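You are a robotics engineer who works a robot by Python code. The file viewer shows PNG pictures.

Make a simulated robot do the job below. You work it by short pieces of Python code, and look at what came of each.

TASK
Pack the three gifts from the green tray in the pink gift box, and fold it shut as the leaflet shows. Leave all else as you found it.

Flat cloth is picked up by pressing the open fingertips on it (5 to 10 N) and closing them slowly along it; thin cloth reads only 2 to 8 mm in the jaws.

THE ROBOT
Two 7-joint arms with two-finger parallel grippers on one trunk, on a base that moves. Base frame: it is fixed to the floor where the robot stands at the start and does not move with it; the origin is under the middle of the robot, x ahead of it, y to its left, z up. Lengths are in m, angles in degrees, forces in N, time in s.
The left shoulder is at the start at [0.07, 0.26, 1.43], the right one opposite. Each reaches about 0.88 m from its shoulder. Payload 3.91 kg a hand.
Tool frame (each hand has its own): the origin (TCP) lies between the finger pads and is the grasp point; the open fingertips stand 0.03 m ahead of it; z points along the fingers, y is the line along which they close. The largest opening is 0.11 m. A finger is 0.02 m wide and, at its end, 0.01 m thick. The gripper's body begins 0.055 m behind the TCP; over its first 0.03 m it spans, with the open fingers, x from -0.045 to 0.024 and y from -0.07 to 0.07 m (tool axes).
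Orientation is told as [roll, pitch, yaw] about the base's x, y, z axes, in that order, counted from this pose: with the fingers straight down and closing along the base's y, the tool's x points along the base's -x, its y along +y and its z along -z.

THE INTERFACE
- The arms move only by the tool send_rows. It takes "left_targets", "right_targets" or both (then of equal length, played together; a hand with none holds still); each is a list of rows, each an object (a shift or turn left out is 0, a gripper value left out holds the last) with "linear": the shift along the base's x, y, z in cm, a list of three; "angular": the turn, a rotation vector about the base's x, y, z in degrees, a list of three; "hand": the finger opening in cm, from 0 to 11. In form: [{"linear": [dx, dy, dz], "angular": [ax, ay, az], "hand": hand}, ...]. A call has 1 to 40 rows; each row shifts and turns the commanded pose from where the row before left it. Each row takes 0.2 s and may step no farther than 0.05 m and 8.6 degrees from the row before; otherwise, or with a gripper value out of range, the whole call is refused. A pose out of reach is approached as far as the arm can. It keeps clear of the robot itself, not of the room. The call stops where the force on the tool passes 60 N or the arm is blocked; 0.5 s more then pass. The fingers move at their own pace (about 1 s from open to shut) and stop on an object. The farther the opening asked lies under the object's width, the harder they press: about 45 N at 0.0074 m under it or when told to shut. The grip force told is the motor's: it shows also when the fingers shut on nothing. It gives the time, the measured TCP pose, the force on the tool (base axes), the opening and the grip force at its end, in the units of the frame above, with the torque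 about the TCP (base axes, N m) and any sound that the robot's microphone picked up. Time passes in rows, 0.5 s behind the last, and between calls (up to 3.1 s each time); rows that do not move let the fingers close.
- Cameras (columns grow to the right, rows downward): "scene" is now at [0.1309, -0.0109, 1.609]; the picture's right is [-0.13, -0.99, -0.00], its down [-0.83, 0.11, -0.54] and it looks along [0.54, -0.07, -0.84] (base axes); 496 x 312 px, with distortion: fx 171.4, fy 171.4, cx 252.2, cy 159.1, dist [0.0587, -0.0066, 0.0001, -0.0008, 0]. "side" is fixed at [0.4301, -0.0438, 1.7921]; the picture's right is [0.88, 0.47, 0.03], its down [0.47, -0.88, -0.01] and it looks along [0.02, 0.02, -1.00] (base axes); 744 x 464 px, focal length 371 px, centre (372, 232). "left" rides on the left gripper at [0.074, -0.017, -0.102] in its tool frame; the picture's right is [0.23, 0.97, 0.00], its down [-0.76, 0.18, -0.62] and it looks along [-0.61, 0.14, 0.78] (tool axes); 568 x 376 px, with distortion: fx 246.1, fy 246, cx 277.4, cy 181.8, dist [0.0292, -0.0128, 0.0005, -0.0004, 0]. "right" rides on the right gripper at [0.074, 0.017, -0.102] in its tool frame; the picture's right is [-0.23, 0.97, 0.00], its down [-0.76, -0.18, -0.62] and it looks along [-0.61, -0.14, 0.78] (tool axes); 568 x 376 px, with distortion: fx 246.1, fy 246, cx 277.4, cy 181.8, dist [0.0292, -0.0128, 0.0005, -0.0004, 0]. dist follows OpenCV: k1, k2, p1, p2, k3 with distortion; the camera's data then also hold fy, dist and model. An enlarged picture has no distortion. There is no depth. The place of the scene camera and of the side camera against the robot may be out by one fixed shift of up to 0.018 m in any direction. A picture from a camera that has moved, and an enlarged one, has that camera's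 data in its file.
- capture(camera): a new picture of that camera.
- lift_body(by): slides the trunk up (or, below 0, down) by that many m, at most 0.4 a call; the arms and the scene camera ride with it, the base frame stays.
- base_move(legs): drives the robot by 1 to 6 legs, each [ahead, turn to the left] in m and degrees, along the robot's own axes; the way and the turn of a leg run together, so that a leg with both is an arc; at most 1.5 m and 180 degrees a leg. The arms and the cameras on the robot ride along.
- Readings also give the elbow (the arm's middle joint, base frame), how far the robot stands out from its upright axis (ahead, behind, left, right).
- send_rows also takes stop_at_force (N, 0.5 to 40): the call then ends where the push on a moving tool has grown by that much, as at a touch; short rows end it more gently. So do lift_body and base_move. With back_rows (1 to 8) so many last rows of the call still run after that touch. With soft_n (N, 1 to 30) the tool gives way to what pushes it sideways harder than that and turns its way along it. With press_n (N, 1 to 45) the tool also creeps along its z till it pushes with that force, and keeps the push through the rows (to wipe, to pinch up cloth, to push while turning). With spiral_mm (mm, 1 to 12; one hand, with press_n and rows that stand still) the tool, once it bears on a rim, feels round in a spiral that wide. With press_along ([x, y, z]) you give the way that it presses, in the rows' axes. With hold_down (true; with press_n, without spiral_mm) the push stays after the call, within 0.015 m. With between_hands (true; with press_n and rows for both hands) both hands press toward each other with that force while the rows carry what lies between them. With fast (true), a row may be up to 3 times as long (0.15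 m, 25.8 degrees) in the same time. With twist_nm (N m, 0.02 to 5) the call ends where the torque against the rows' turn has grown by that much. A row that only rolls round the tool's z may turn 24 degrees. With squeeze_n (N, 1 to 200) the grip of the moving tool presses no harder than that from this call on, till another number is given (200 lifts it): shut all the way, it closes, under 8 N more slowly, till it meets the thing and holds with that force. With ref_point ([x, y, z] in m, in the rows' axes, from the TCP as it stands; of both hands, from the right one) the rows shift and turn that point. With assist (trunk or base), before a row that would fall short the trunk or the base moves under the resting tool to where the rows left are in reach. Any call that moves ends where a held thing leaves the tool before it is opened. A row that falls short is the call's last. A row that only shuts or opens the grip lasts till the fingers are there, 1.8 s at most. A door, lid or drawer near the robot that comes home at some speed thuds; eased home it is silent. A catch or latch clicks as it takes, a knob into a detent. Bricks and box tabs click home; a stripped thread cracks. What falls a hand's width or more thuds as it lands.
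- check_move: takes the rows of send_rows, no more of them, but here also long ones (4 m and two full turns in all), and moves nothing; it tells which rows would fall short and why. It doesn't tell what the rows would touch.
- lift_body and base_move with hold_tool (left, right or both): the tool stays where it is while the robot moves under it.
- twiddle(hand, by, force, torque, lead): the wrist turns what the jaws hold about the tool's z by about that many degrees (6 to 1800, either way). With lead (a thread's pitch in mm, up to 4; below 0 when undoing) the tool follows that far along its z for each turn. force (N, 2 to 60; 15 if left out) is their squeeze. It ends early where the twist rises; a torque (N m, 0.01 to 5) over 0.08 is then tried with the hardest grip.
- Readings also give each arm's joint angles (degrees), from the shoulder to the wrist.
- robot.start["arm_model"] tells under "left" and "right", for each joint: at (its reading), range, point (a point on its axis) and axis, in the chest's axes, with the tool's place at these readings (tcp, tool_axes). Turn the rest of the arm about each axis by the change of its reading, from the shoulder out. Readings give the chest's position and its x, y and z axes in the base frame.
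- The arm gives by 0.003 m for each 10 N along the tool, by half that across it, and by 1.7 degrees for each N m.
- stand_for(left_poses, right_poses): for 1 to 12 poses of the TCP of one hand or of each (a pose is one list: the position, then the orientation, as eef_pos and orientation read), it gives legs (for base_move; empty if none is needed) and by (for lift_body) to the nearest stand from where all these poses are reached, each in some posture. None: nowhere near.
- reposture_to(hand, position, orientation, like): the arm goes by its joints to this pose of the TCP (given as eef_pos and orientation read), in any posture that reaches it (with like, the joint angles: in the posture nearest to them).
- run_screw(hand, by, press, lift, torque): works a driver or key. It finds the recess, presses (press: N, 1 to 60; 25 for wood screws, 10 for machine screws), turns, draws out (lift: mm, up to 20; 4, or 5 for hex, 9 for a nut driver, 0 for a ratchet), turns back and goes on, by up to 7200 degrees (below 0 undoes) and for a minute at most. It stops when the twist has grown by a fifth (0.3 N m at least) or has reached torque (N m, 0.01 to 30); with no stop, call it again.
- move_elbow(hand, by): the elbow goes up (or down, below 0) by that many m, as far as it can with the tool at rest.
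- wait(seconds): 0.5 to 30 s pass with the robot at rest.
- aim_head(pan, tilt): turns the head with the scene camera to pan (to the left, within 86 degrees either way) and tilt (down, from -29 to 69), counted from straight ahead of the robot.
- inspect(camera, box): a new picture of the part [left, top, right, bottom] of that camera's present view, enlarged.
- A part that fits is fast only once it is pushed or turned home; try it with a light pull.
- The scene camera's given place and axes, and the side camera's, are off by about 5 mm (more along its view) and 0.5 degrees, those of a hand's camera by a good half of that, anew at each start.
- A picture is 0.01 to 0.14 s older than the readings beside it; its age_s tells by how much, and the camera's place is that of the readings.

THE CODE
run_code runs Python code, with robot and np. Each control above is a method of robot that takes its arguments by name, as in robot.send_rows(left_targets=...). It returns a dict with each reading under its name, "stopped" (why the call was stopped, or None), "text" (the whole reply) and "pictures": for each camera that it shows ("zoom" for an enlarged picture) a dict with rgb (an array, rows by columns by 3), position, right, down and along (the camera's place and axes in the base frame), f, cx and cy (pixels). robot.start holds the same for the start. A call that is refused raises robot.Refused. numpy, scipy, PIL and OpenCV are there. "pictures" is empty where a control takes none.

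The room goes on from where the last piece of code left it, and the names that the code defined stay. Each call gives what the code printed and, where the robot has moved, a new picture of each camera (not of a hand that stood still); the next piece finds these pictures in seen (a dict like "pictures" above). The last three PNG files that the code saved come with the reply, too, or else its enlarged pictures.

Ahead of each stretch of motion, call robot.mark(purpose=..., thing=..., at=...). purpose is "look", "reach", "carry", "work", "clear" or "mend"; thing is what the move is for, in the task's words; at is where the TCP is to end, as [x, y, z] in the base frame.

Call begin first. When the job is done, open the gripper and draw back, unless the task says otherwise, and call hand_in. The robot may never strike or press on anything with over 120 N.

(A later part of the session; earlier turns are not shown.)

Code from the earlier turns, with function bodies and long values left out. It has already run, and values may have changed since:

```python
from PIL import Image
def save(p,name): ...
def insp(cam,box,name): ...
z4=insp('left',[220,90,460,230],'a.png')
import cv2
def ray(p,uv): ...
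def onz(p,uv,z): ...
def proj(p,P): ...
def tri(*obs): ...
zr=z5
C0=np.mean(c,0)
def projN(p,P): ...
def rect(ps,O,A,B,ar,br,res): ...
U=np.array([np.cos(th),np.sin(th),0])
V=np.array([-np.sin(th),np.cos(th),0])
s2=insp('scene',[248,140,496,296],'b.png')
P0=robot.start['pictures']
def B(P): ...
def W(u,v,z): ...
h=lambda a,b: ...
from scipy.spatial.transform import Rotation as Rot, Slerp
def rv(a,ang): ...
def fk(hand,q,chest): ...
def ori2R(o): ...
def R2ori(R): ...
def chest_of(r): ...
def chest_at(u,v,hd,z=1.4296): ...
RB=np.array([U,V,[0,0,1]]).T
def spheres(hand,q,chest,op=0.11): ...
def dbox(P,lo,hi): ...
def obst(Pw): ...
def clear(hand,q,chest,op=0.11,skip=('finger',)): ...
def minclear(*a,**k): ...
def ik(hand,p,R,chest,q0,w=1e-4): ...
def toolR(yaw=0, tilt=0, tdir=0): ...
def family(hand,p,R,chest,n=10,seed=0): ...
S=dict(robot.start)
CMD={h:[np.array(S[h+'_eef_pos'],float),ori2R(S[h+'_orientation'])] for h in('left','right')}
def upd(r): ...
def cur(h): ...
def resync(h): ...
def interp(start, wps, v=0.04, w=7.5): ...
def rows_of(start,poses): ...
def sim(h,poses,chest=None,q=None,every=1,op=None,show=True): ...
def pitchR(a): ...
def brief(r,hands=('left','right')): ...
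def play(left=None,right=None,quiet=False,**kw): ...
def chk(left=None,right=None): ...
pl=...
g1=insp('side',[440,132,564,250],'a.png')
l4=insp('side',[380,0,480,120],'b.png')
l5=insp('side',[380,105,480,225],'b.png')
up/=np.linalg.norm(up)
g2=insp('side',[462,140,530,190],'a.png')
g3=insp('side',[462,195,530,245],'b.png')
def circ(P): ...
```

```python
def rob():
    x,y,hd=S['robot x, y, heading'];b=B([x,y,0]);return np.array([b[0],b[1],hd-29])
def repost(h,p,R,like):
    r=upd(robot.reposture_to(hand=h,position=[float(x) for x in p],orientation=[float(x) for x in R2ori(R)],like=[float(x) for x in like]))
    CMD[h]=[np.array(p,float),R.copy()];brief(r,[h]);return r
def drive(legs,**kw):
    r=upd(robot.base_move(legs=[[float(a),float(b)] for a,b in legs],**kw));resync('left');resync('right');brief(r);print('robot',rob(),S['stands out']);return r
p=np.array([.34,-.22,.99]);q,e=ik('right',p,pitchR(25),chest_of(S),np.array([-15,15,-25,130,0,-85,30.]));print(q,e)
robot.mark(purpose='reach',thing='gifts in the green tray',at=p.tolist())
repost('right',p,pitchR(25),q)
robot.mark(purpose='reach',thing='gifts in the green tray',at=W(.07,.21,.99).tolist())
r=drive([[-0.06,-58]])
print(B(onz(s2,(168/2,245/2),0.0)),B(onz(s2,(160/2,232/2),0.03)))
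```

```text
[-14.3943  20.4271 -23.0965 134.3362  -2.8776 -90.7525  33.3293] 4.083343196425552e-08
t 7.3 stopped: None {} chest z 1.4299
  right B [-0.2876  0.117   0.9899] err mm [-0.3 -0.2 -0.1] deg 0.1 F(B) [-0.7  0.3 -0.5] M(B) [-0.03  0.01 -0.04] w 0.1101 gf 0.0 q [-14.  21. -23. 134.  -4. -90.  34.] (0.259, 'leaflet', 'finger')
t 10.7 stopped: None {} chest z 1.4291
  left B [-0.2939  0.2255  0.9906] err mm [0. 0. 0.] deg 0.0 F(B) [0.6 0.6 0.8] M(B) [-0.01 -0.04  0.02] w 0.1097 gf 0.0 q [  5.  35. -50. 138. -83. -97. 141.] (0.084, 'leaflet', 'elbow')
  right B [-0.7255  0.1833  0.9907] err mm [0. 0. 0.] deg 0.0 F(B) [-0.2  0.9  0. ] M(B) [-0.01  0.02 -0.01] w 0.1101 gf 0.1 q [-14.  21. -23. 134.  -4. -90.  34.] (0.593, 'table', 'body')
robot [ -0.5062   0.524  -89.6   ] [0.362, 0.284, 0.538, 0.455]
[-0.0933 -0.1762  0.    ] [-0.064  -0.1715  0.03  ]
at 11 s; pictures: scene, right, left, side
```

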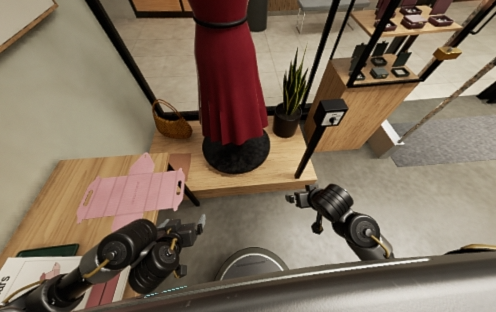

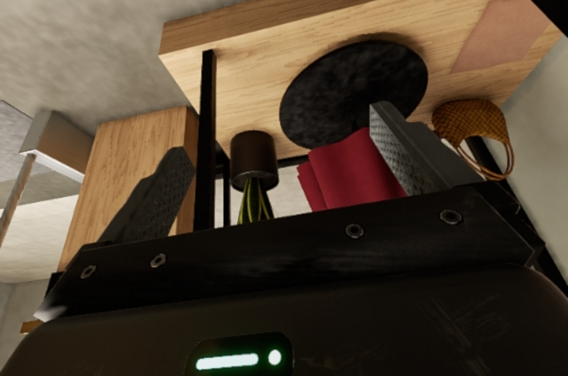

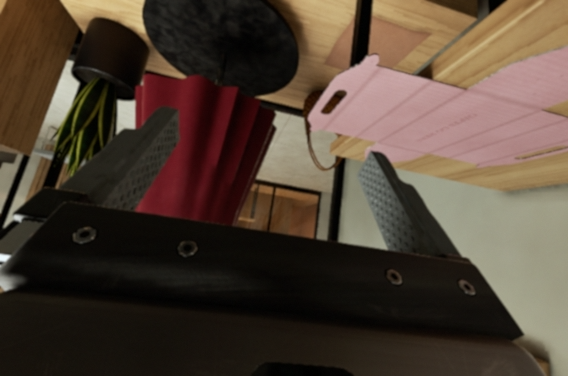

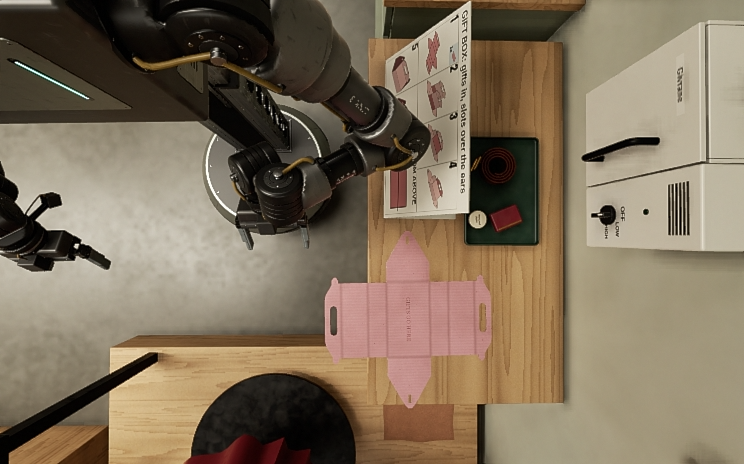

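```python
P1=dict(seen)
print('post foot',B(tri((P1['scene'],(297,176)),(P1['side'],(155,358)),(P1['right'],(209,52)))[0]))
for z in(1.0,1.1,1.15):print(B(onz(P1['scene'],(331,112),z)),B(onz(P1['scene'],(316,118),z)))
print('disc',B(tri((P1['scene'],(236,146)),(P1['right'],(355,95)))[0]))
def obst(Pw):
    P=np.c_[(Pw-C0)@U,(Pw-C0)@V,Pw[:,2]];D={}
    a=np.array([-.059,0.80]);b=np.array([.097,1.07]);x=P[:,[0,2]]
    t=np.clip((x-a)@(b-a)/((b-a)@(b-a)),0,1);d=np.linalg.norm(x-a-t[:,None]*(b-a),axis=1)
    D['leaflet']=np.hypot(d,np.maximum(np.maximum(.266-P[:,1],P[:,1]-.69),0))
    D['unit']=dbox(P,[.295,.175,1.108],[.45,.49,1.36])
    D['handle']=dbox(P,[.255,.345,1.15],[.3,.365,1.30])
    D['knob']=dbox(P,[.265,.235,1.17],[.3,.275,1.21])
    D['wall']=.42-P[:,0]
    D['table']=dbox(P,[-.11,-.235,.76],[.42,.75,.80])
    D['counter']=dbox(P,[-.1,.78,0],[.42,1.6,1.3])
    D['post']=dbox(P,[-1.08,-.35,0],[-.93,-.2,1.2])
    D['manneq']=np.hypot(P[:,0]+.52,P[:,1]+.70)-.23
    return D
def simdrive(legs,n=5):
    u,v,hd=rob()
    for d,a in legs:
        for i in range(n*4):
            hd+=a/n/8;u+=d/n/4*np.cos(np.radians(hd));v+=d/n/4*np.sin(np.radians(hd));hd+=a/n/8
            if i%4==3:
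                ch=chest_at(u,v,hd,S['chest position'][2]);print(np.round([u,v,hd],3),[minclear(h,S[h+'_joint angles'],ch,S[h+'_gripper_width'],skip=()) for h in('left','right')])
    return u,v,hd
end=simdrive([[.32,0],[.157,90],[.075,45]])
ch=chest_at(*end)
for nm,(u,v,z,yaw,tilt,td) in {'belt':(.236,.402,.835,70,30,70),'belt3':(.236,.402,.835,45,25,45),'belt4':(.236,.402,.835,90,30,90),'purse':(.26,.265,.835,21,10,21),'tin':(.185,.263,.835,10,0,0),'tin2':(.185,.263,.835,25,0,0),'box':(0,0.05,.84,0,0,0),'box2':(0,-.05,.84,70,30,70),'box3':(0,.05,.84,90,10,90)}.items():
    q,e=ik('right',W(u,v,z),toolR(yaw,tilt,td),ch,np.array([20,15,-25,70,-10,-60,30.]));print(nm,round(e,4),q.round(),sorted(clear('right',q,ch).items(),key=lambda x:x[1][0])[:2])
```

```text
post foot [-1.0148 -0.2822  0.168 ]
[-0.9944 -0.2247  1.    ] [-0.9077 -0.1943  1.    ]
[-0.9161 -0.1233  1.1   ] [-0.8436 -0.0979  1.1   ]
[-0.8769 -0.0726  1.15  ] [-0.8116 -0.0497  1.15  ]
disc [-0.466  -0.6273  0.2369]
[ -0.506   0.46  -89.6  ] [(0.083, 'leaflet', 'elbow'), (0.331, 'post', 'finger')]
[ -0.505   0.396 -89.6  ] [(0.082, 'leaflet', 'elbow'), (0.275, 'post', 'finger')]
[ -0.505   0.332 -89.6  ] [(0.096, 'leaflet', 'elbow'), (0.222, 'post', 'finger')]
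[ -0.504   0.268 -89.6  ] [(0.122, 'leaflet', 'elbow'), (0.176, 'post', 'finger')]
[ -0.504   0.204 -89.6  ] [(0.164, 'leaflet', 'elbow'), (0.145, 'post', 'finger')]
[ -0.499   0.173 -71.6  ] [(0.082, 'leaflet', 'elbow'), (0.182, 'post', 'elbow')]
[ -0.484   0.145 -53.6  ] [(0.076, 'leaflet', 'elbow'), (0.109, 'post', 'elbow')]
[ -0.462   0.123 -35.6  ] [(0.118, 'leaflet', 'finger'), (0.188, 'manneq', 'body')]
[ -0.434   0.109 -17.6  ] [(0.073, 'leaflet', 'finger'), (0.138, 'manneq', 'elbow')]
[-0.403  0.105  0.4  ] [(0.107, 'leaflet', 'finger'), (0.142, 'manneq', 'elbow')]
[-0.388  0.106  9.4  ] [(0.117, 'leaflet', 'finger'), (0.161, 'table', 'finger')]
[-0.374  0.11  18.4  ] [(0.134, 'leaflet', 'finger'), (0.161, 'table', 'finger')]
[-0.36   0.115 27.4  ] [(0.158, 'leaflet', 'finger'), (0.12, 'leaflet', 'finger')]
[-0.347  0.123 36.4  ] [(0.179, 'table', 'finger'), (0.053, 'leaflet', 'finger')]
[-0.336  0.133 45.4  ] [(0.198, 'table', 'finger'), (0.006, 'leaflet', 'finger')]
belt 0.0 [ 20.  12. -17.  63. -30. -44.  19.] [('leaflet', (0.055, 'j5')), ('table', (0.065, 'cam'))]
belt3 0.0 [ 21.  10. -24.  65. -13. -56.  36.] [('leaflet', (0.018, 'j5')), ('table', (0.076, 'cam'))]
belt4 0.0 [ 27.  15. -17.  53. -45. -36.   9.] [('unit', (0.033, 'j5')), ('table', (0.065, 'cam'))]
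purse 0.0 [ 12.   8.   2.  75. -19. -77.  40.] [('unit', (0.05, 'j6')), ('leaflet', (0.075, 'j5'))]
tin 0.0 [  7.   1.   4.  82.  -7. -90.  38.] [('leaflet', (0.028, 'j5')), ('unit', (0.079, 'j6'))]
tin2 0.0 [  8.   1.   7.  81. -22. -89.  35.] [('leaflet', (0.037, 'j6')), ('unit', (0.077, 'j6'))]
box 0.0 [-26.  19.   2. 114. -82. -72. 133.] [('table', (0.084, 'body')), ('leaflet', (0.135, 'body'))]
box2 0.0 [-38.  59. -53. 109.  28. -18.  32.] [('table', (0.07, 'cam')), ('leaflet', (0.274, 'finger'))]
box3 0.0 [-21.  49. -38. 117. -29. -53.  40.] [('table', (0.085, 'body')), ('leaflet', (0.184, 'body'))]
at 11 s; pictures: none, as the robot has not moved
```

```python
robot.mark(purpose='reach',thing='gifts in the green tray',at=W(-.06,-.11,.99).tolist())
r=drive([[.315,0],[.157,88]])
```

```text
t 16.9 stopped: None {} chest z 1.4293
  left B [-0.1     0.3095  0.9894] err mm [0. 0. 0.] deg 0.0 F(B) [ 0.1  0.  -0.6] M(B) [-0.   -0.01 -0.02] w 0.1097 gf 0.0 q [  5.  35. -50. 138. -83. -97. 141.] (0.1, 'leaflet', 'finger')
  right B [-0.0732 -0.122   0.9916] err mm [0. 0. 0.] deg 0.0 F(B) [0.1 0.3 0.1] M(B) [-0.01 -0.02 -0.02] w 0.1101 gf 0.0 q [-14.  21. -23. 134.  -4. -90.  34.] (0.14, 'manneq', 'elbow')
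robot [-0.4077  0.1115 -1.6   ] [0.362, 0.284, 0.538, 0.455]
at 17 s; pictures: scene, right, left, side
```

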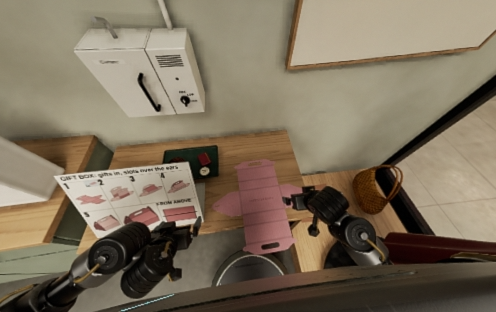

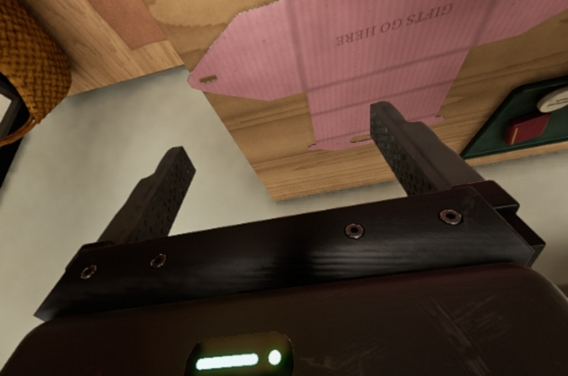

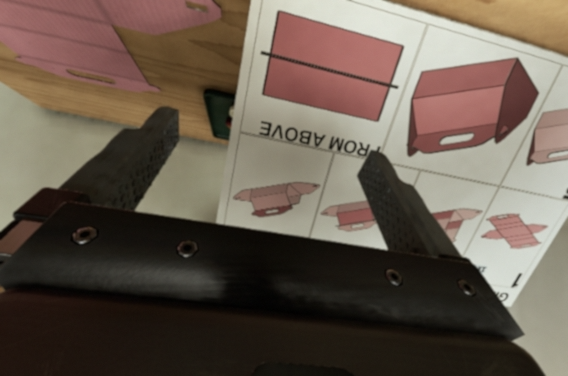

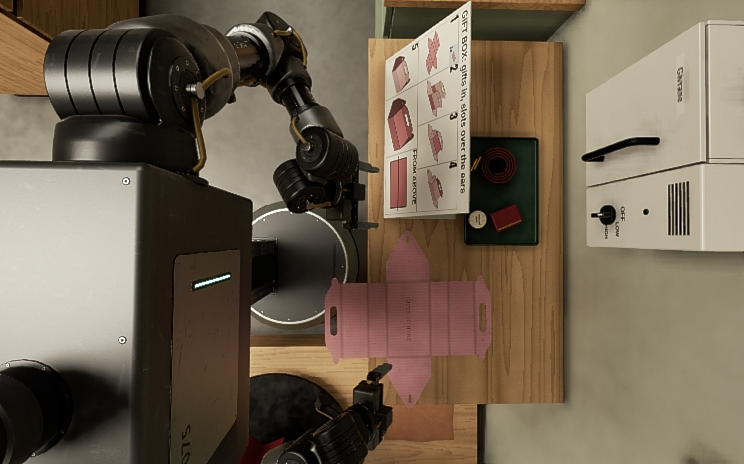

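```python
P2=dict(seen)
r1=insp('right',[170,0,470,198],'a.png');r2=insp('right',[448,70,568,170],'b.png');l6=insp('left',[0,0,240,159],'c.png')
sc2=insp('scene',[155,135,320,260],'d.png')
def big(p,n,s=2):
    im=Image.fromarray(np.asarray(p['rgb']).astype(np.uint8));im.resize((im.width*s,im.height*s),Image.LANCZOS).save(n)
out=[(-.0575,.1015),(-.0575,.1515),(-.005,.2365),(.005,.2365),(.0575,.1515),(.0575,.099),(.1865,.099),(.1865,.107),(.195,.1145),(.204,.107),(.204,.096),(.223,.06)]
OUT=out+[(u,-v) for u,v in out[::-1]];OUT=OUT+[(-u,-v) for u,v in OUT]
def overlay(ps,z=0.80,O=None,res=0.0007):
    M=rect(ps,W(0,0,z),U,V,(-.26,.36),(-.26,.32),res)
    for u,v in OUT+[(0,.211),(0,-.211),(.1846,.2627)]:
        cv2.circle(M,(int((u+.26)/res),int((.32-v)/res)),2,(0,0,255),-1)
    return M
Image.fromarray(np.vstack([np.hstack([overlay([P2['right'],r1]),overlay([P0['right'],zr])]),np.hstack([overlay([P2['left'],l6]),overlay([sc2])])])).save('a.png');big(r2,'b.png');big(r1,'c.png')
```

```text
at 17 s; pictures: a.png, b.png, c.png
```

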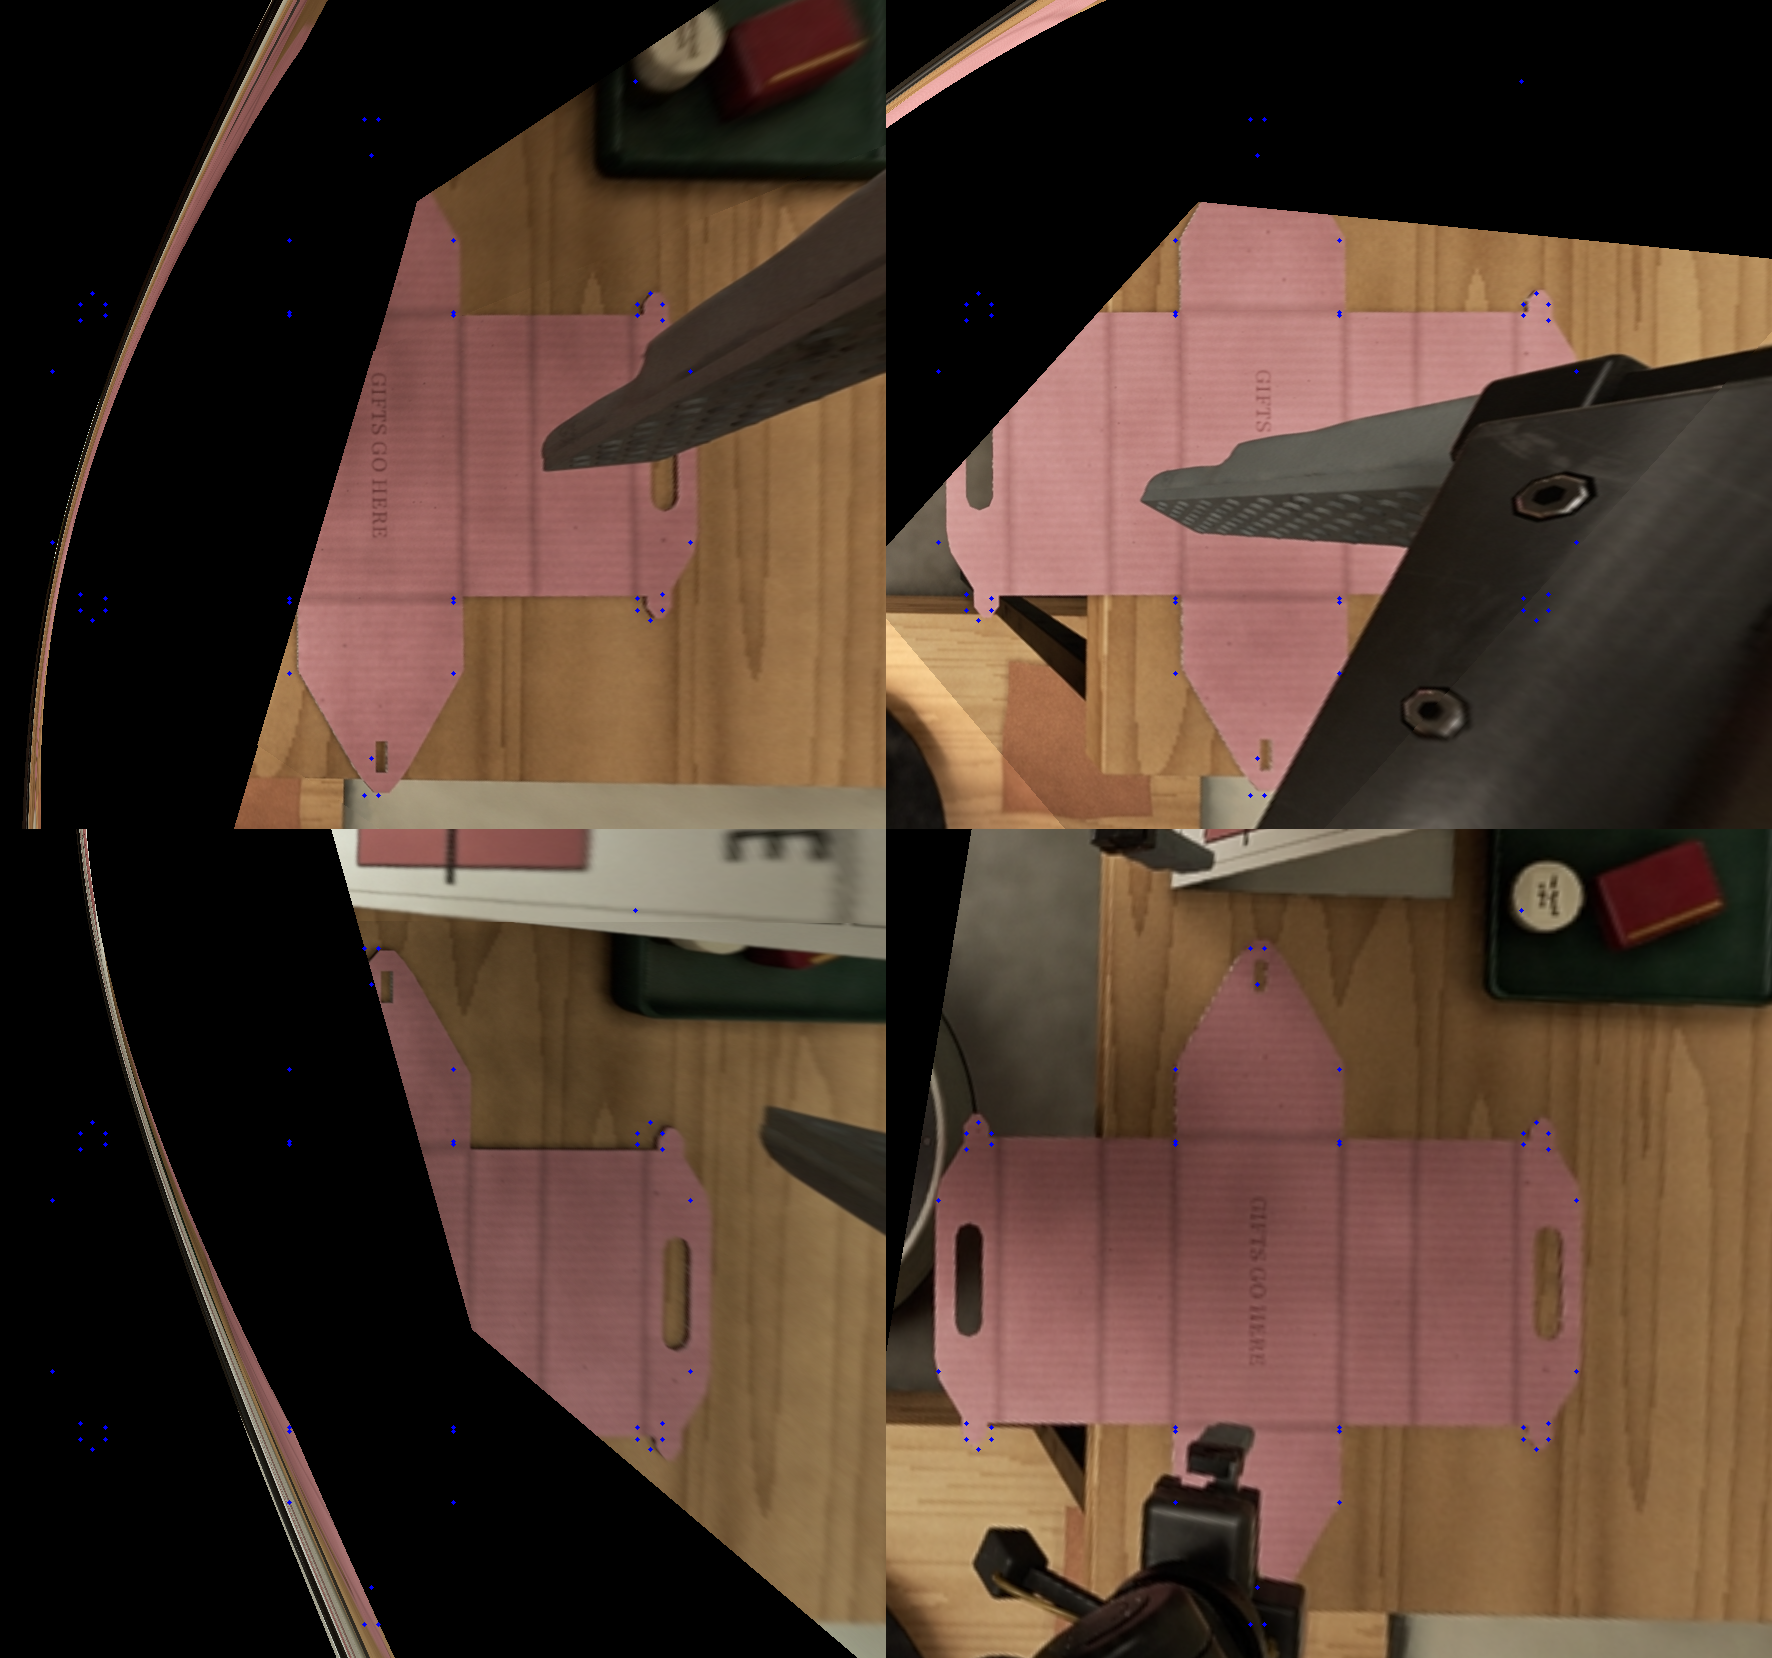

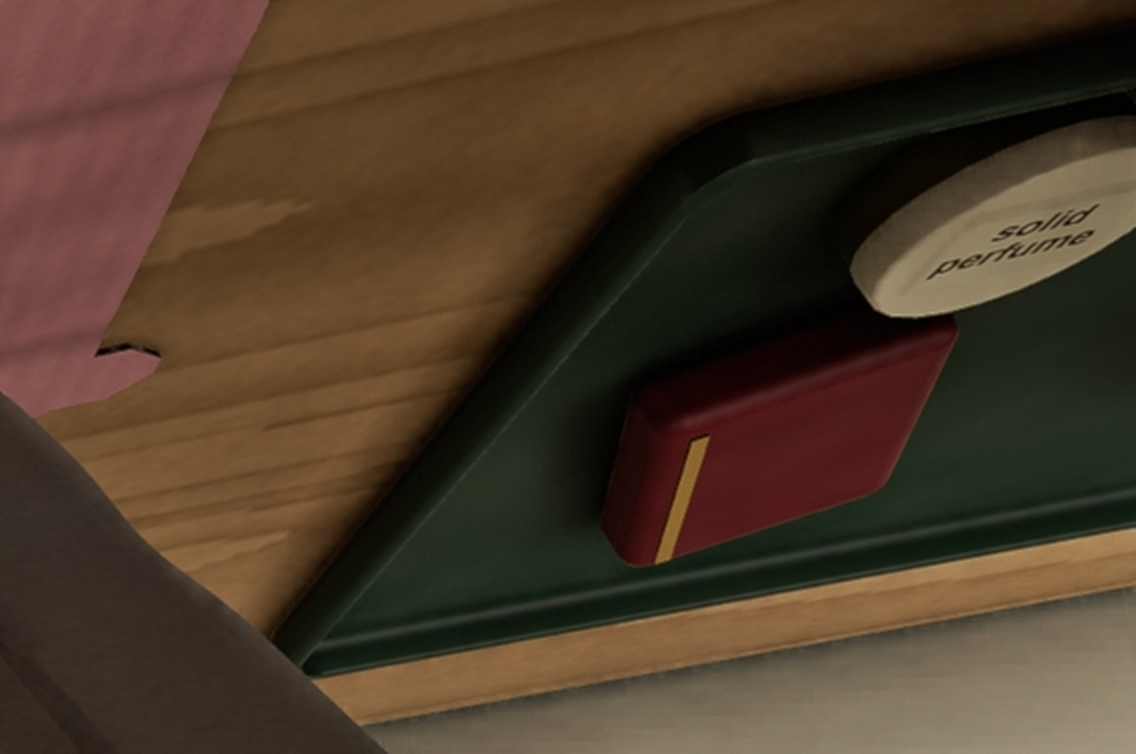

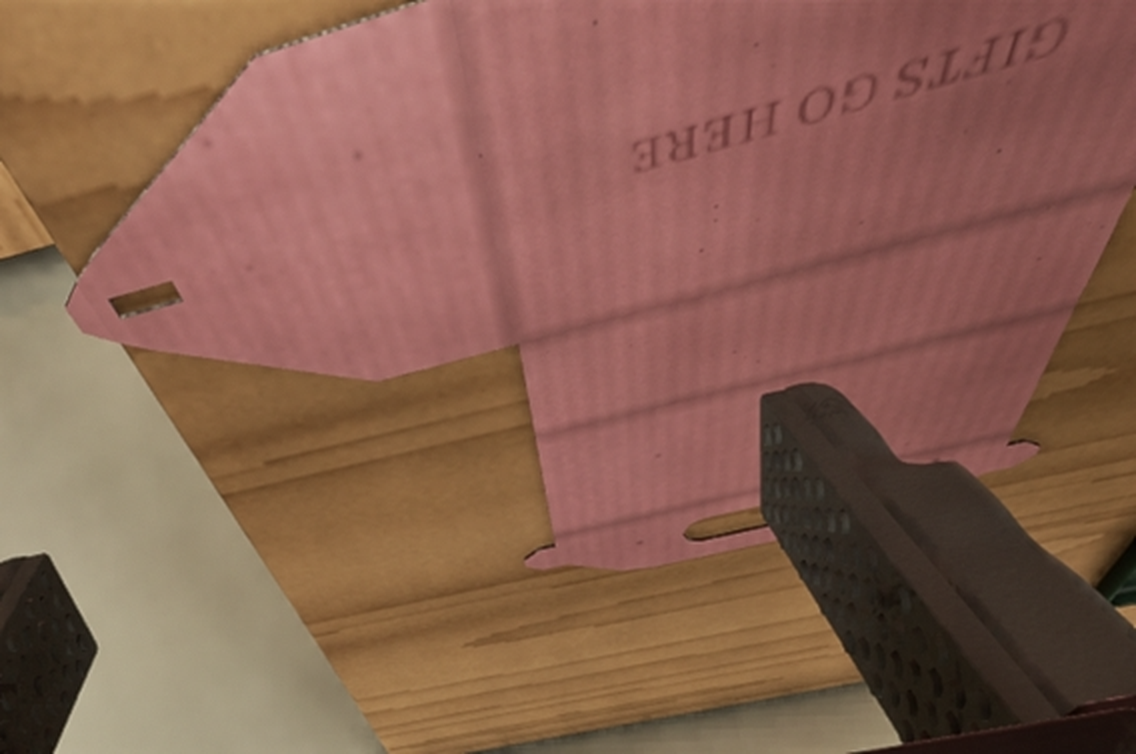

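```python
print(B(tri((g3,(400,320)),(r2,(350,218.5)))[0]),B(tri((g3,(604,237)),(r2,(331,280.5)))[0]),B(tri((g3,(205,227)),(r2,(515,118)))[0]))
end=simdrive([[.078,45]],n=1)
chE=chest_at(*end,S['chest position'][2]);chN=chest_of(S)
pE,RE=W(.20,.17,.95),toolR(25,18,25)
pN=chN[0]+chN[1]@chE[1].T@(pE-chE[0]);RN=chN[1]@chE[1].T@RE
pr=interp(CMD['right'],[(pN,RN,7.5)])
q=sim('right',pr,every=9)
for a in np.linspace(0,1.1,6):
    e=rob()+(np.array(end)-rob())*a;print(e,minclear('right',q,chest_at(*e)))
if chk(right=pr):
    robot.mark(purpose='reach',thing='red purse (gift)',at=pE.tolist())
    play(right=pr);r=drive([[.078,45]])
```

```text
[0.2426 0.2353 0.8209] [0.3016 0.2581 0.8214] [0.187  0.2627 0.8215]
[-0.337  0.139 43.4  ] [(0.192, 'table', 'finger'), (0.003, 'leaflet', 'finger')]
0 [-0.056 -0.154  0.981] 0.0 [-15.  15. -15. 131.   5. -91.  20.] (0.17, 'manneq', 'elbow')
3 [-0.006 -0.25   0.95 ] 0.0 [ -6.   5.   5. 116.  14. -93.   1.] (0.193, 'table', 'body')
[-0.4077  0.1115 -1.6   ] (0.193, 'table', 'body')
[-0.3921  0.1175  8.3   ] (0.193, 'table', 'body')
[-0.3764  0.1235 18.2   ] (0.193, 'table', 'body')
[-0.3608  0.1295 28.1   ] (0.171, 'unit', 'body')
[-0.3451  0.1354 38.    ] (0.1, 'leaflet', 'body')
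[-0.3295  0.1414 47.9   ] (0.048, 'leaflet', 'body')
every row is in reach
t 18.9 stopped: None {"right joints allow a turn about the tool's z of": [200.0, -210.0]} chest z 1.4298
  right B [-0.0044 -0.2536  0.9477] err mm [ 2.7 -2.  -2.2] deg 0.2 F(B) [-0.4 -0.7 -0.3] M(B) [-0.    0.01  0.  ] w 0.0748 gf 0.0 q [ -6.   5.   4. 116.  18. -92.  -2.] (0.19, 'table', 'body')
t 21.5 stopped: None {} chest z 1.4295
  left B [-0.2697  0.4943  0.9915] err mm [0. 0. 0.] deg 0.0 F(B) [ 0.6 -0.7  0.6] M(B) [ 0.02 -0.02 -0.02] w 0.1097 gf 0.2 q [  5.  35. -50. 138. -83. -97. 141.] (0.214, 'leaflet', 'finger')
  right B [0.2013 0.1724 0.9475] err mm [0. 0. 0.] deg 0.0 F(B) [0.  0.2 0.4] M(B) [ 0.   -0.01  0.01] w 0.0748 gf 0.1 q [ -6.   5.   4. 116.  18. -92.  -3.] (0.067, 'leaflet', 'body')
robot [-0.3344  0.1338 44.2   ] [0.444, 0.284, 0.538, 0.404]
at 22 s; pictures: scene, right, left, side
```

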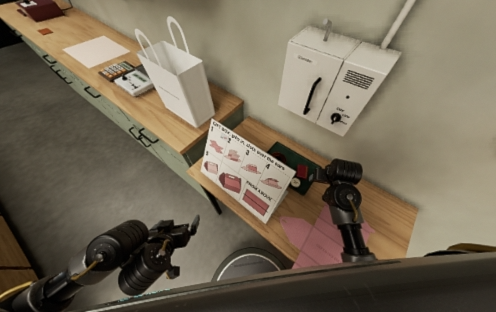

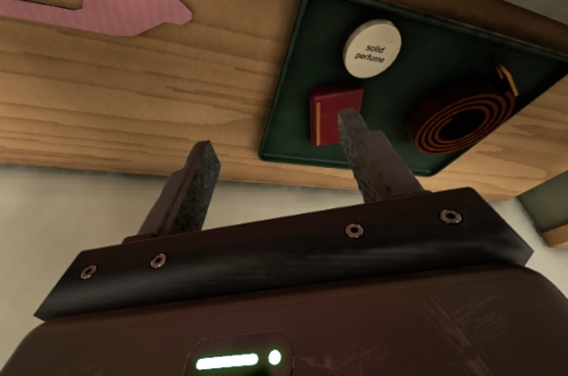

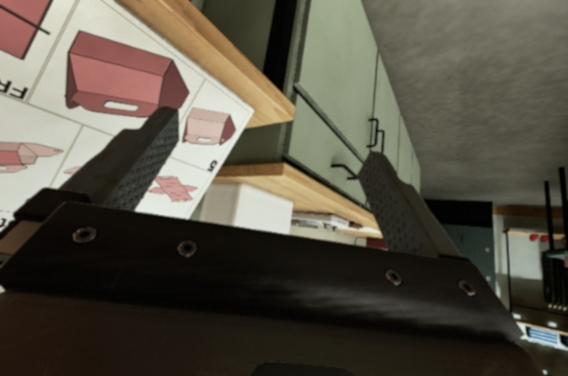

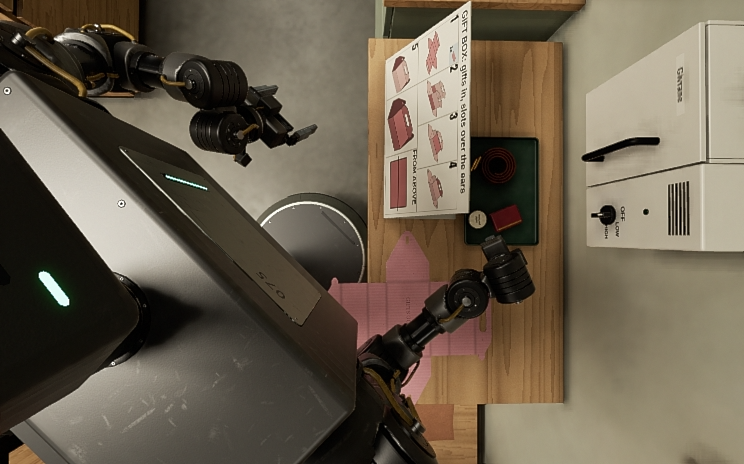

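```python
P3=dict(seen)
r3=insp('right',[285,5,535,170],'a.png');big(r3,'a.png')
def grid(ps,z,ur,vr,res=0.0004,step=0.02):
    M=rect(ps,W(0,0,z),U,V,ur,vr,res);M=(255*(M/255.)**0.7).astype(np.uint8)
    for u in np.arange(np.ceil(ur[0]/step)*step,ur[1],step):
        x=int(round((u-ur[0])/res));cv2.putText(M,'%d'%round(u*1000),(x-10,12),0,0.35,(255,255,0),1)
        for v in np.arange(np.ceil(vr[0]/step)*step,vr[1],step):
            y=int(round((vr[1]-v)/res));cv2.drawMarker(M,(x,y),(0,255,255),0,5,1)
    for v in np.arange(np.ceil(vr[0]/step)*step,vr[1],step):
        y=int(round((vr[1]-v)/res));cv2.putText(M,'%d'%round(v*1000),(2,y+4),0,0.35,(255,255,0),1)
    return M
Image.fromarray(np.hstack([grid([r3],.822,(.14,.34),(.2,.33),.0003),grid([g3],.822,(.14,.34),(.2,.33),.0003)])).save('b.png')
Image.fromarray(np.hstack([grid([r3],.838,(.14,.34),(.33,.47),.0003),grid([g2],.838,(.14,.34),(.33,.47),.0003)])).save('c.png')
```

```text
at 22 s; pictures: a.png, b.png, c.png
```

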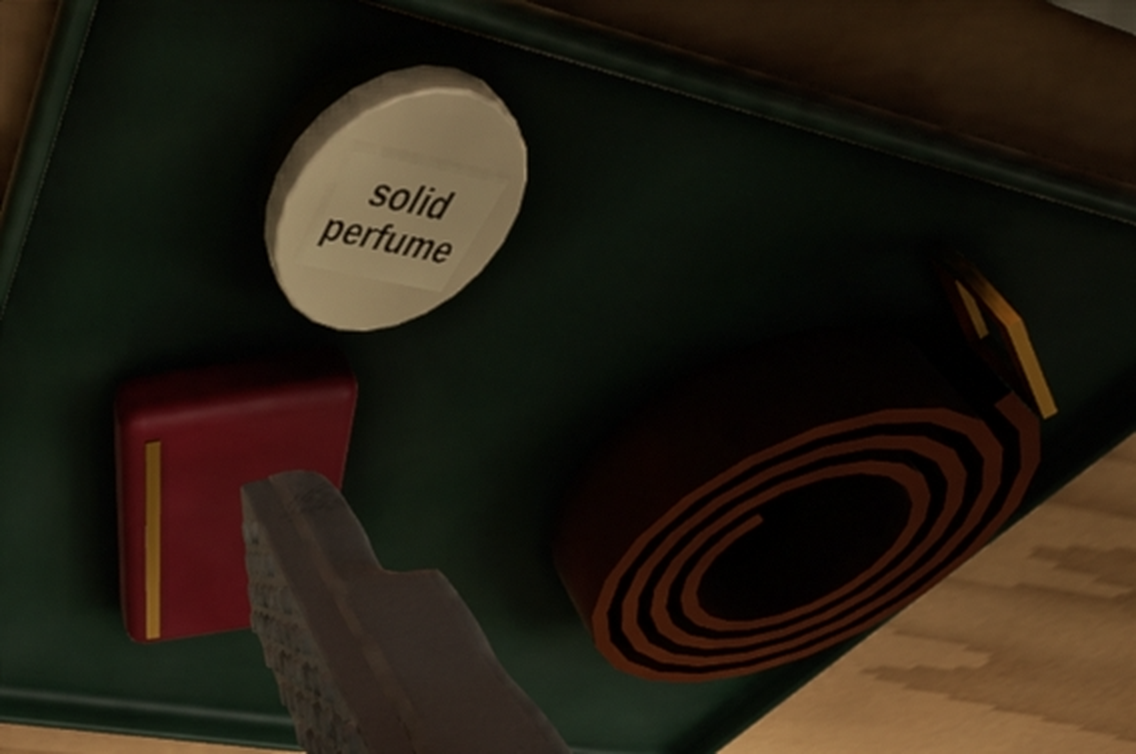

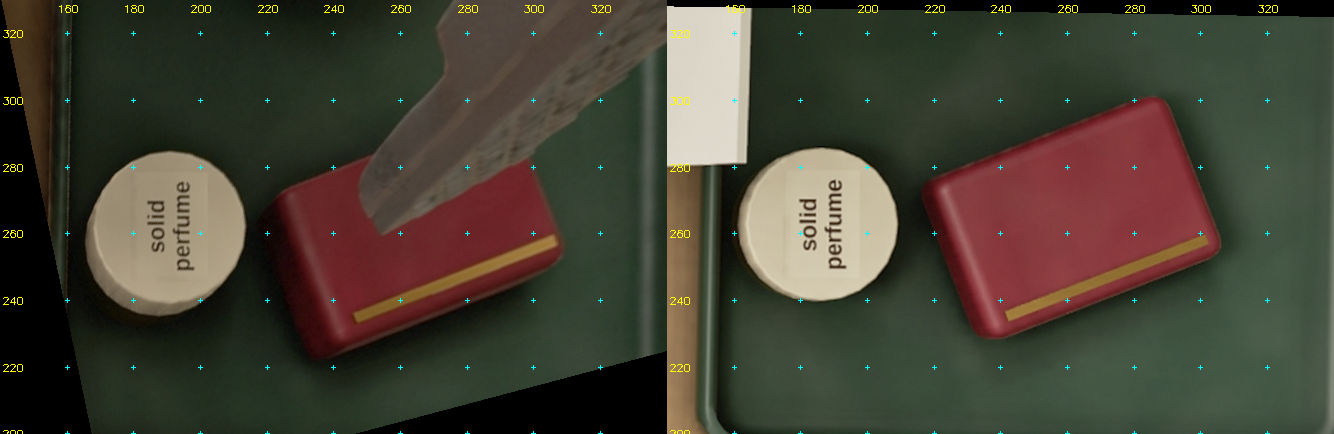

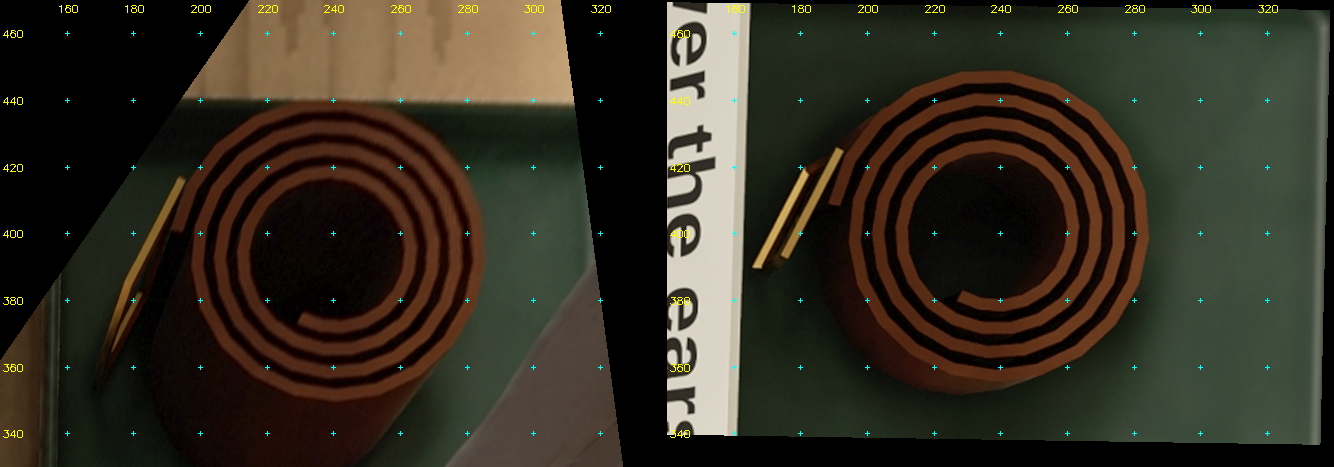

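```python
def tipP(u,v,z,R): return W(u,v,z)-0.03*R[:,2]
def TP(u,v,z,R,g=None,vel=0.04): return (tipP(u,v,z,R),R,g,vel)
def hold(h,g=None,n=1): return [(CMD[h][0],CMD[h][1],g)]*n
Rp=toolR(21,10,21)
pr=interp(CMD['right'],[TP(.262,.262,.86,Rp,7.5),TP(.2677,.265,.808,Rp,None,.02)])
sim('right',pr,every=2)
if chk(right=pr):
    robot.mark(purpose='reach',thing='red purse (gift)',at=pr[-1][0].tolist())
    r=play(right=pr)
    if not r['stopped'] and np.linalg.norm(S['right_wrist_force'])<4:
        play(right=hold('right',0),squeeze_n=15)
```

```text
0 [0.22  0.202 0.928] 0.0 [ -1.   5.   2. 107.  19. -92.   0.] (0.058, 'leaflet', 'j6')
2 [0.257 0.26  0.89 ] 0.0 [ 12.   3.   0.  86.  17. -88.   6.] (0.02, 'unit', 'j6')
4 [0.261 0.262 0.855] 0.0 [ 12.   2.   3.  78.  15. -81.   5.] (0.033, 'leaflet', 'j5')
5 [0.263 0.263 0.838] 0.0 [ 13.   1.   4.  74.  14. -78.   5.] (0.037, 'leaflet', 'j5')
every row is in reach
t 23.3 stopped: None {"right joints allow a turn about the tool's z of": [90.0, -340.0]} chest z 1.4309
  right B [0.2633 0.2619 0.8383] err mm [ 1.  -0.9  0.8] deg 0.2 F(B) [ 1.2 -0.3 -0.7] M(B) [ 0.   -0.01  0.  ] w 0.0748 gf 0.1 q [ 13.   1.   4.  74.  16. -78.   3.] (0.036, 'leaflet', 'j5')
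t 25.6 stopped: None {'left_mean force': [0.03, -0.06, -0.01], 'right_mean force': [-0.13, -0.05, 0.21], "right joints allow a turn about the tool's z of": [90.0, -340.0]} chest z 1.4309
  right B [0.2626 0.2631 0.8367] err mm [-0.2 -0.2 -0.8] deg 0.2 F(B) [-0.3 -1.2 -1.4] M(B) [ 0.03 -0.02  0.01] w 0.0513 gf 13.1 q [ 13.   1.   4.  74.  16. -78.   3.] (0.036, 'leaflet', 'j5')
at 26 s; pictures: scene, right, side
```

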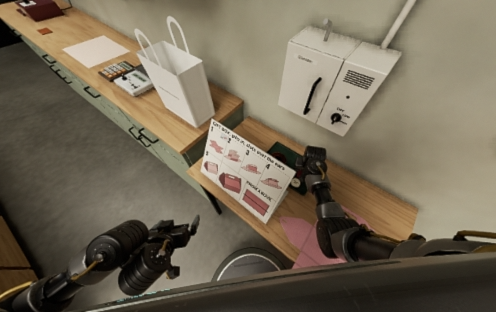

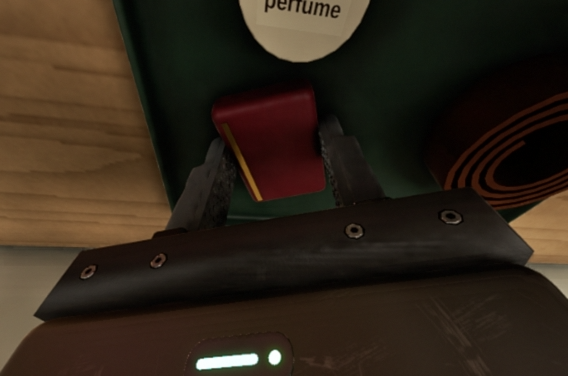

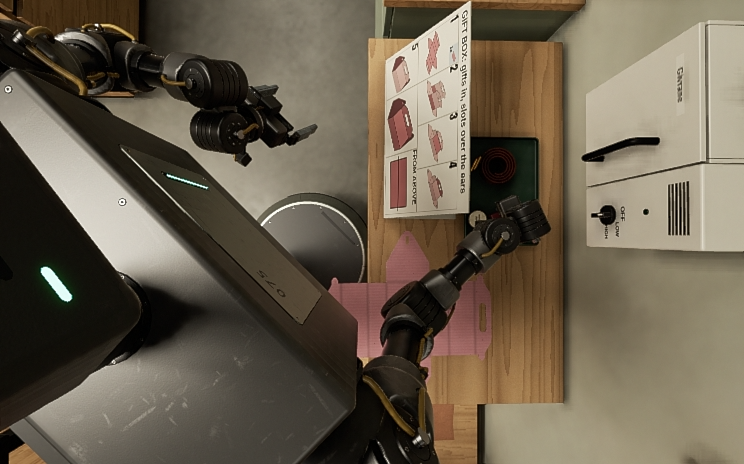

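```python
P4=dict(seen)
print('purse corners',[B(onz(P4['right'],uv,.822)) for uv in[(224,124),(258,199)]])
Rq=toolR(90,10,90)
pr=interp(CMD['right'],[TP(.265,.26,.845,Rp,None,.025),TP(.20,.15,.855,toolR(40,10,40)),TP(-.017,.053,.845,Rq),TP(-.017,.053,.818,Rq,None,.02)])
sim('right',pr,every=2)
if chk(right=pr):
    robot.mark(purpose='carry',thing='red purse (gift)',at=tipP(-.017,.053,.807,Rq).tolist())
    r=play(right=pr)
    p=robot.capture(camera='right')['pictures']['right']
    Image.fromarray(np.hstack([grid([p],.802,(-.1,.1),(-.05,.16),.0004),grid([p],.832,(-.1,.1),(-.05,.16),.0004)])).save('a.png')
```

```text
purse corners [array([0.2479, 0.234 , 0.822 ]), array([0.3068, 0.2558, 0.822 ])]
0 [0.261 0.261 0.856] 0.0 [ 12.   2.   3.  79.  17. -81.   3.] (0.033, 'leaflet', 'j5')
2 [0.244 0.23  0.877] 0.0 [  7.   2.   5.  90.  14. -87.  -2.] (0.038, 'unit', 'j6')
4 [0.212 0.175 0.882] 0.0 [ -1.  -2.  15. 101.   8. -89. -14.] (0.069, 'unit', 'j6')
6 [0.166 0.133 0.883] 0.0 [ -8.  -9.  25. 109.   1. -90. -31.] (0.097, 'leaflet', 'j6')
8 [0.105 0.104 0.88 ] 0.0 [-12. -20.  36. 116.  -6. -89. -51.] (0.11, 'leaflet', 'body')
10 [0.044 0.076 0.877] 0.0 [ -20.  -21.   24.  121.   41.  -89. -103.] (0.122, 'table', 'body')
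12 [-0.017  0.048  0.875] 0.0 [ -24.  -21.   19.  123.   77.  -89. -149.] (0.119, 'table', 'body')
14 [-0.017  0.048  0.848] 0.0107 [ -20.  -21.   23.  117.   82.  -89. -157.] (0.095, 'table', 'body')
every row is in reach
t 29.1 stopped: stopped in row 3 (right hand): the arm was blocked (forearm on something outside); the commanded pose is now the measured one {"right joints allow a turn about the tool's z of": [220.0, -340.0], 'the right forearm leant on something, up to 57 N': '', 'hardest press of base, trunk or arm so far': '55 N', 'stops so far': 1, 'stopped in row 3 (right hand)': 'the arm was blocked (forearm on something outside); the commanded pose is now the measured one'} chest z 1.4307
  right B [0.2504 0.2533 0.8538] err mm [0. 0. 0.] deg 0.0 F(B) [ 0.1  0.3 -0.3] M(B) [0.   0.02 0.02] w 0.0513 gf 13.2 q [ 32.  32. -46.  72. -65. -50. 120.] (-0.015, 'unit', 'j5')
at 29 s; hardest press of base, trunk or arm so far: 55 N; pictures: scene, right, side, a.png
```

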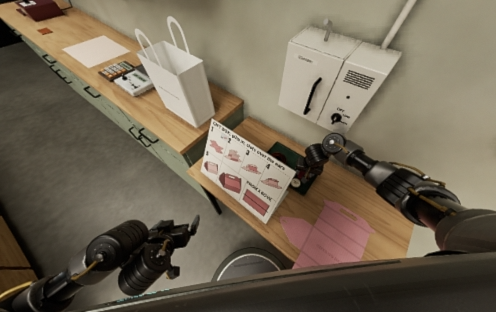

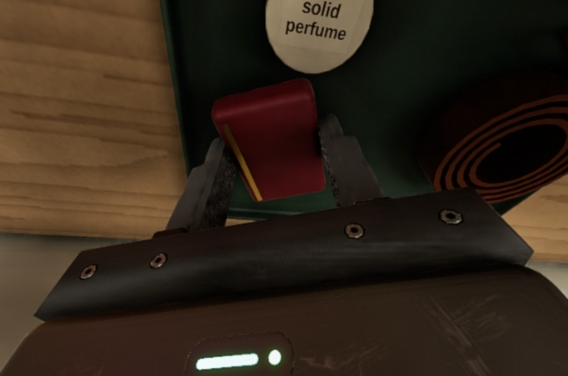

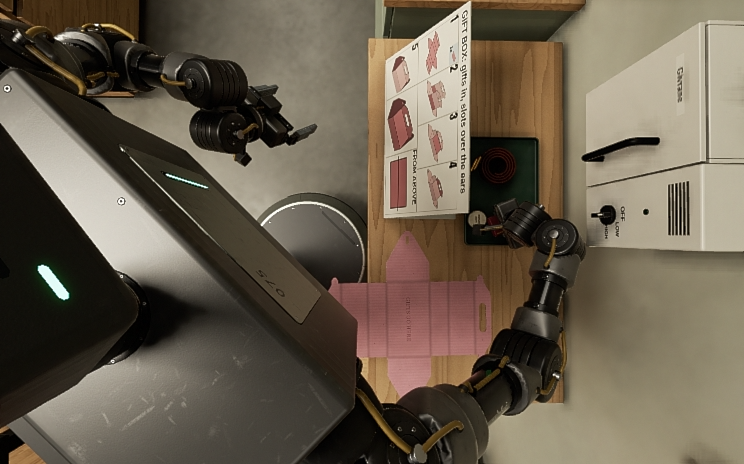

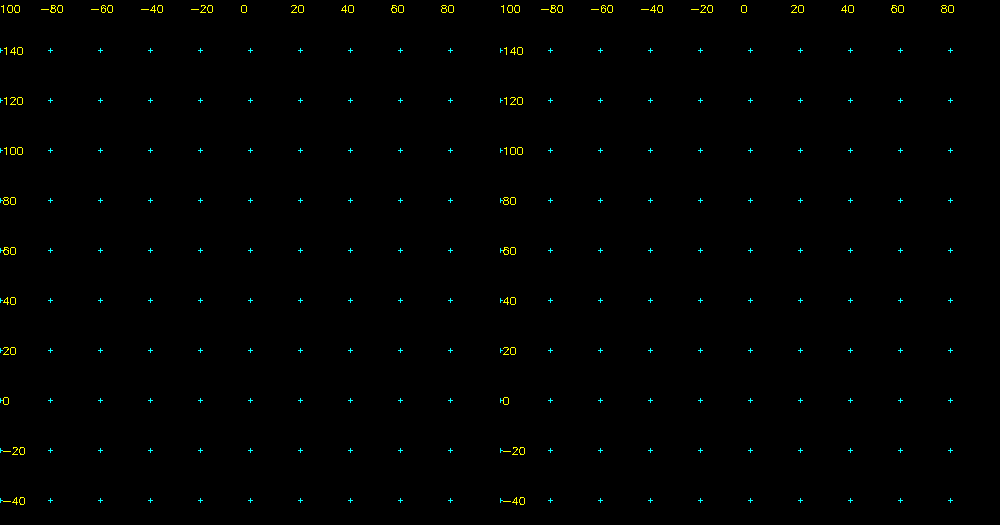

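```python
k1=insp('side',[560,170,680,260],'a.png');k2=insp('scene',[290,90,390,190],'b.png');k3=insp('side',[462,195,530,245],'c.png')
print([B(x) for x in fk('right',S['right_joint angles'],chest_of(S))[2][3:6]])
pr=interp(CMD['right'],[TP(.254,.24,.83,toolR(21,17,21),None,.03),TP(.235,.19,.84,toolR(25,22,25),None,.03),TP(.17,.12,.85,toolR(40,20,40))])
sim('right',pr);chk(right=pr)
```

```text
[array([0.16  , 0.0032, 1.1604]), array([0.2613, 0.2047, 1.0976]), array([0.2231, 0.2443, 1.0431])]
0 [0.248 0.245 0.856] 0.0 [ 29.  34. -47.  78. -60. -52. 120.] (-0.001, 'unit', 'j5')
1 [0.246 0.237 0.859] 0.0 [ 27.  37. -48.  83. -54. -54. 119.] (0.015, 'unit', 'j5')
2 [0.235 0.211 0.863] 0.0 [ 23.  42. -50.  91. -49. -56. 117.] (0.04, 'unit', 'j5')
3 [0.225 0.185 0.868] 0.0 [ 19.  46. -52.  97. -41. -56. 113.] (0.073, 'unit', 'j5')
4 [0.204 0.161 0.871] 0.0 [ 16.  50. -54. 103. -38. -55. 110.] (0.091, 'leaflet', 'j6')
5 [0.183 0.137 0.875] 0.0 [ 13.  54. -56. 107. -34. -54. 106.] (0.105, 'leaflet', 'body')
6 [0.162 0.113 0.878] 0.0 [ 10.  58. -58. 111. -29. -52. 100.] (0.114, 'leaflet', 'body')
every row is in reach
at 29 s; hardest press of base, trunk or arm so far: 55 N; pictures: scene, side, a.png, b.png, c.png
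```

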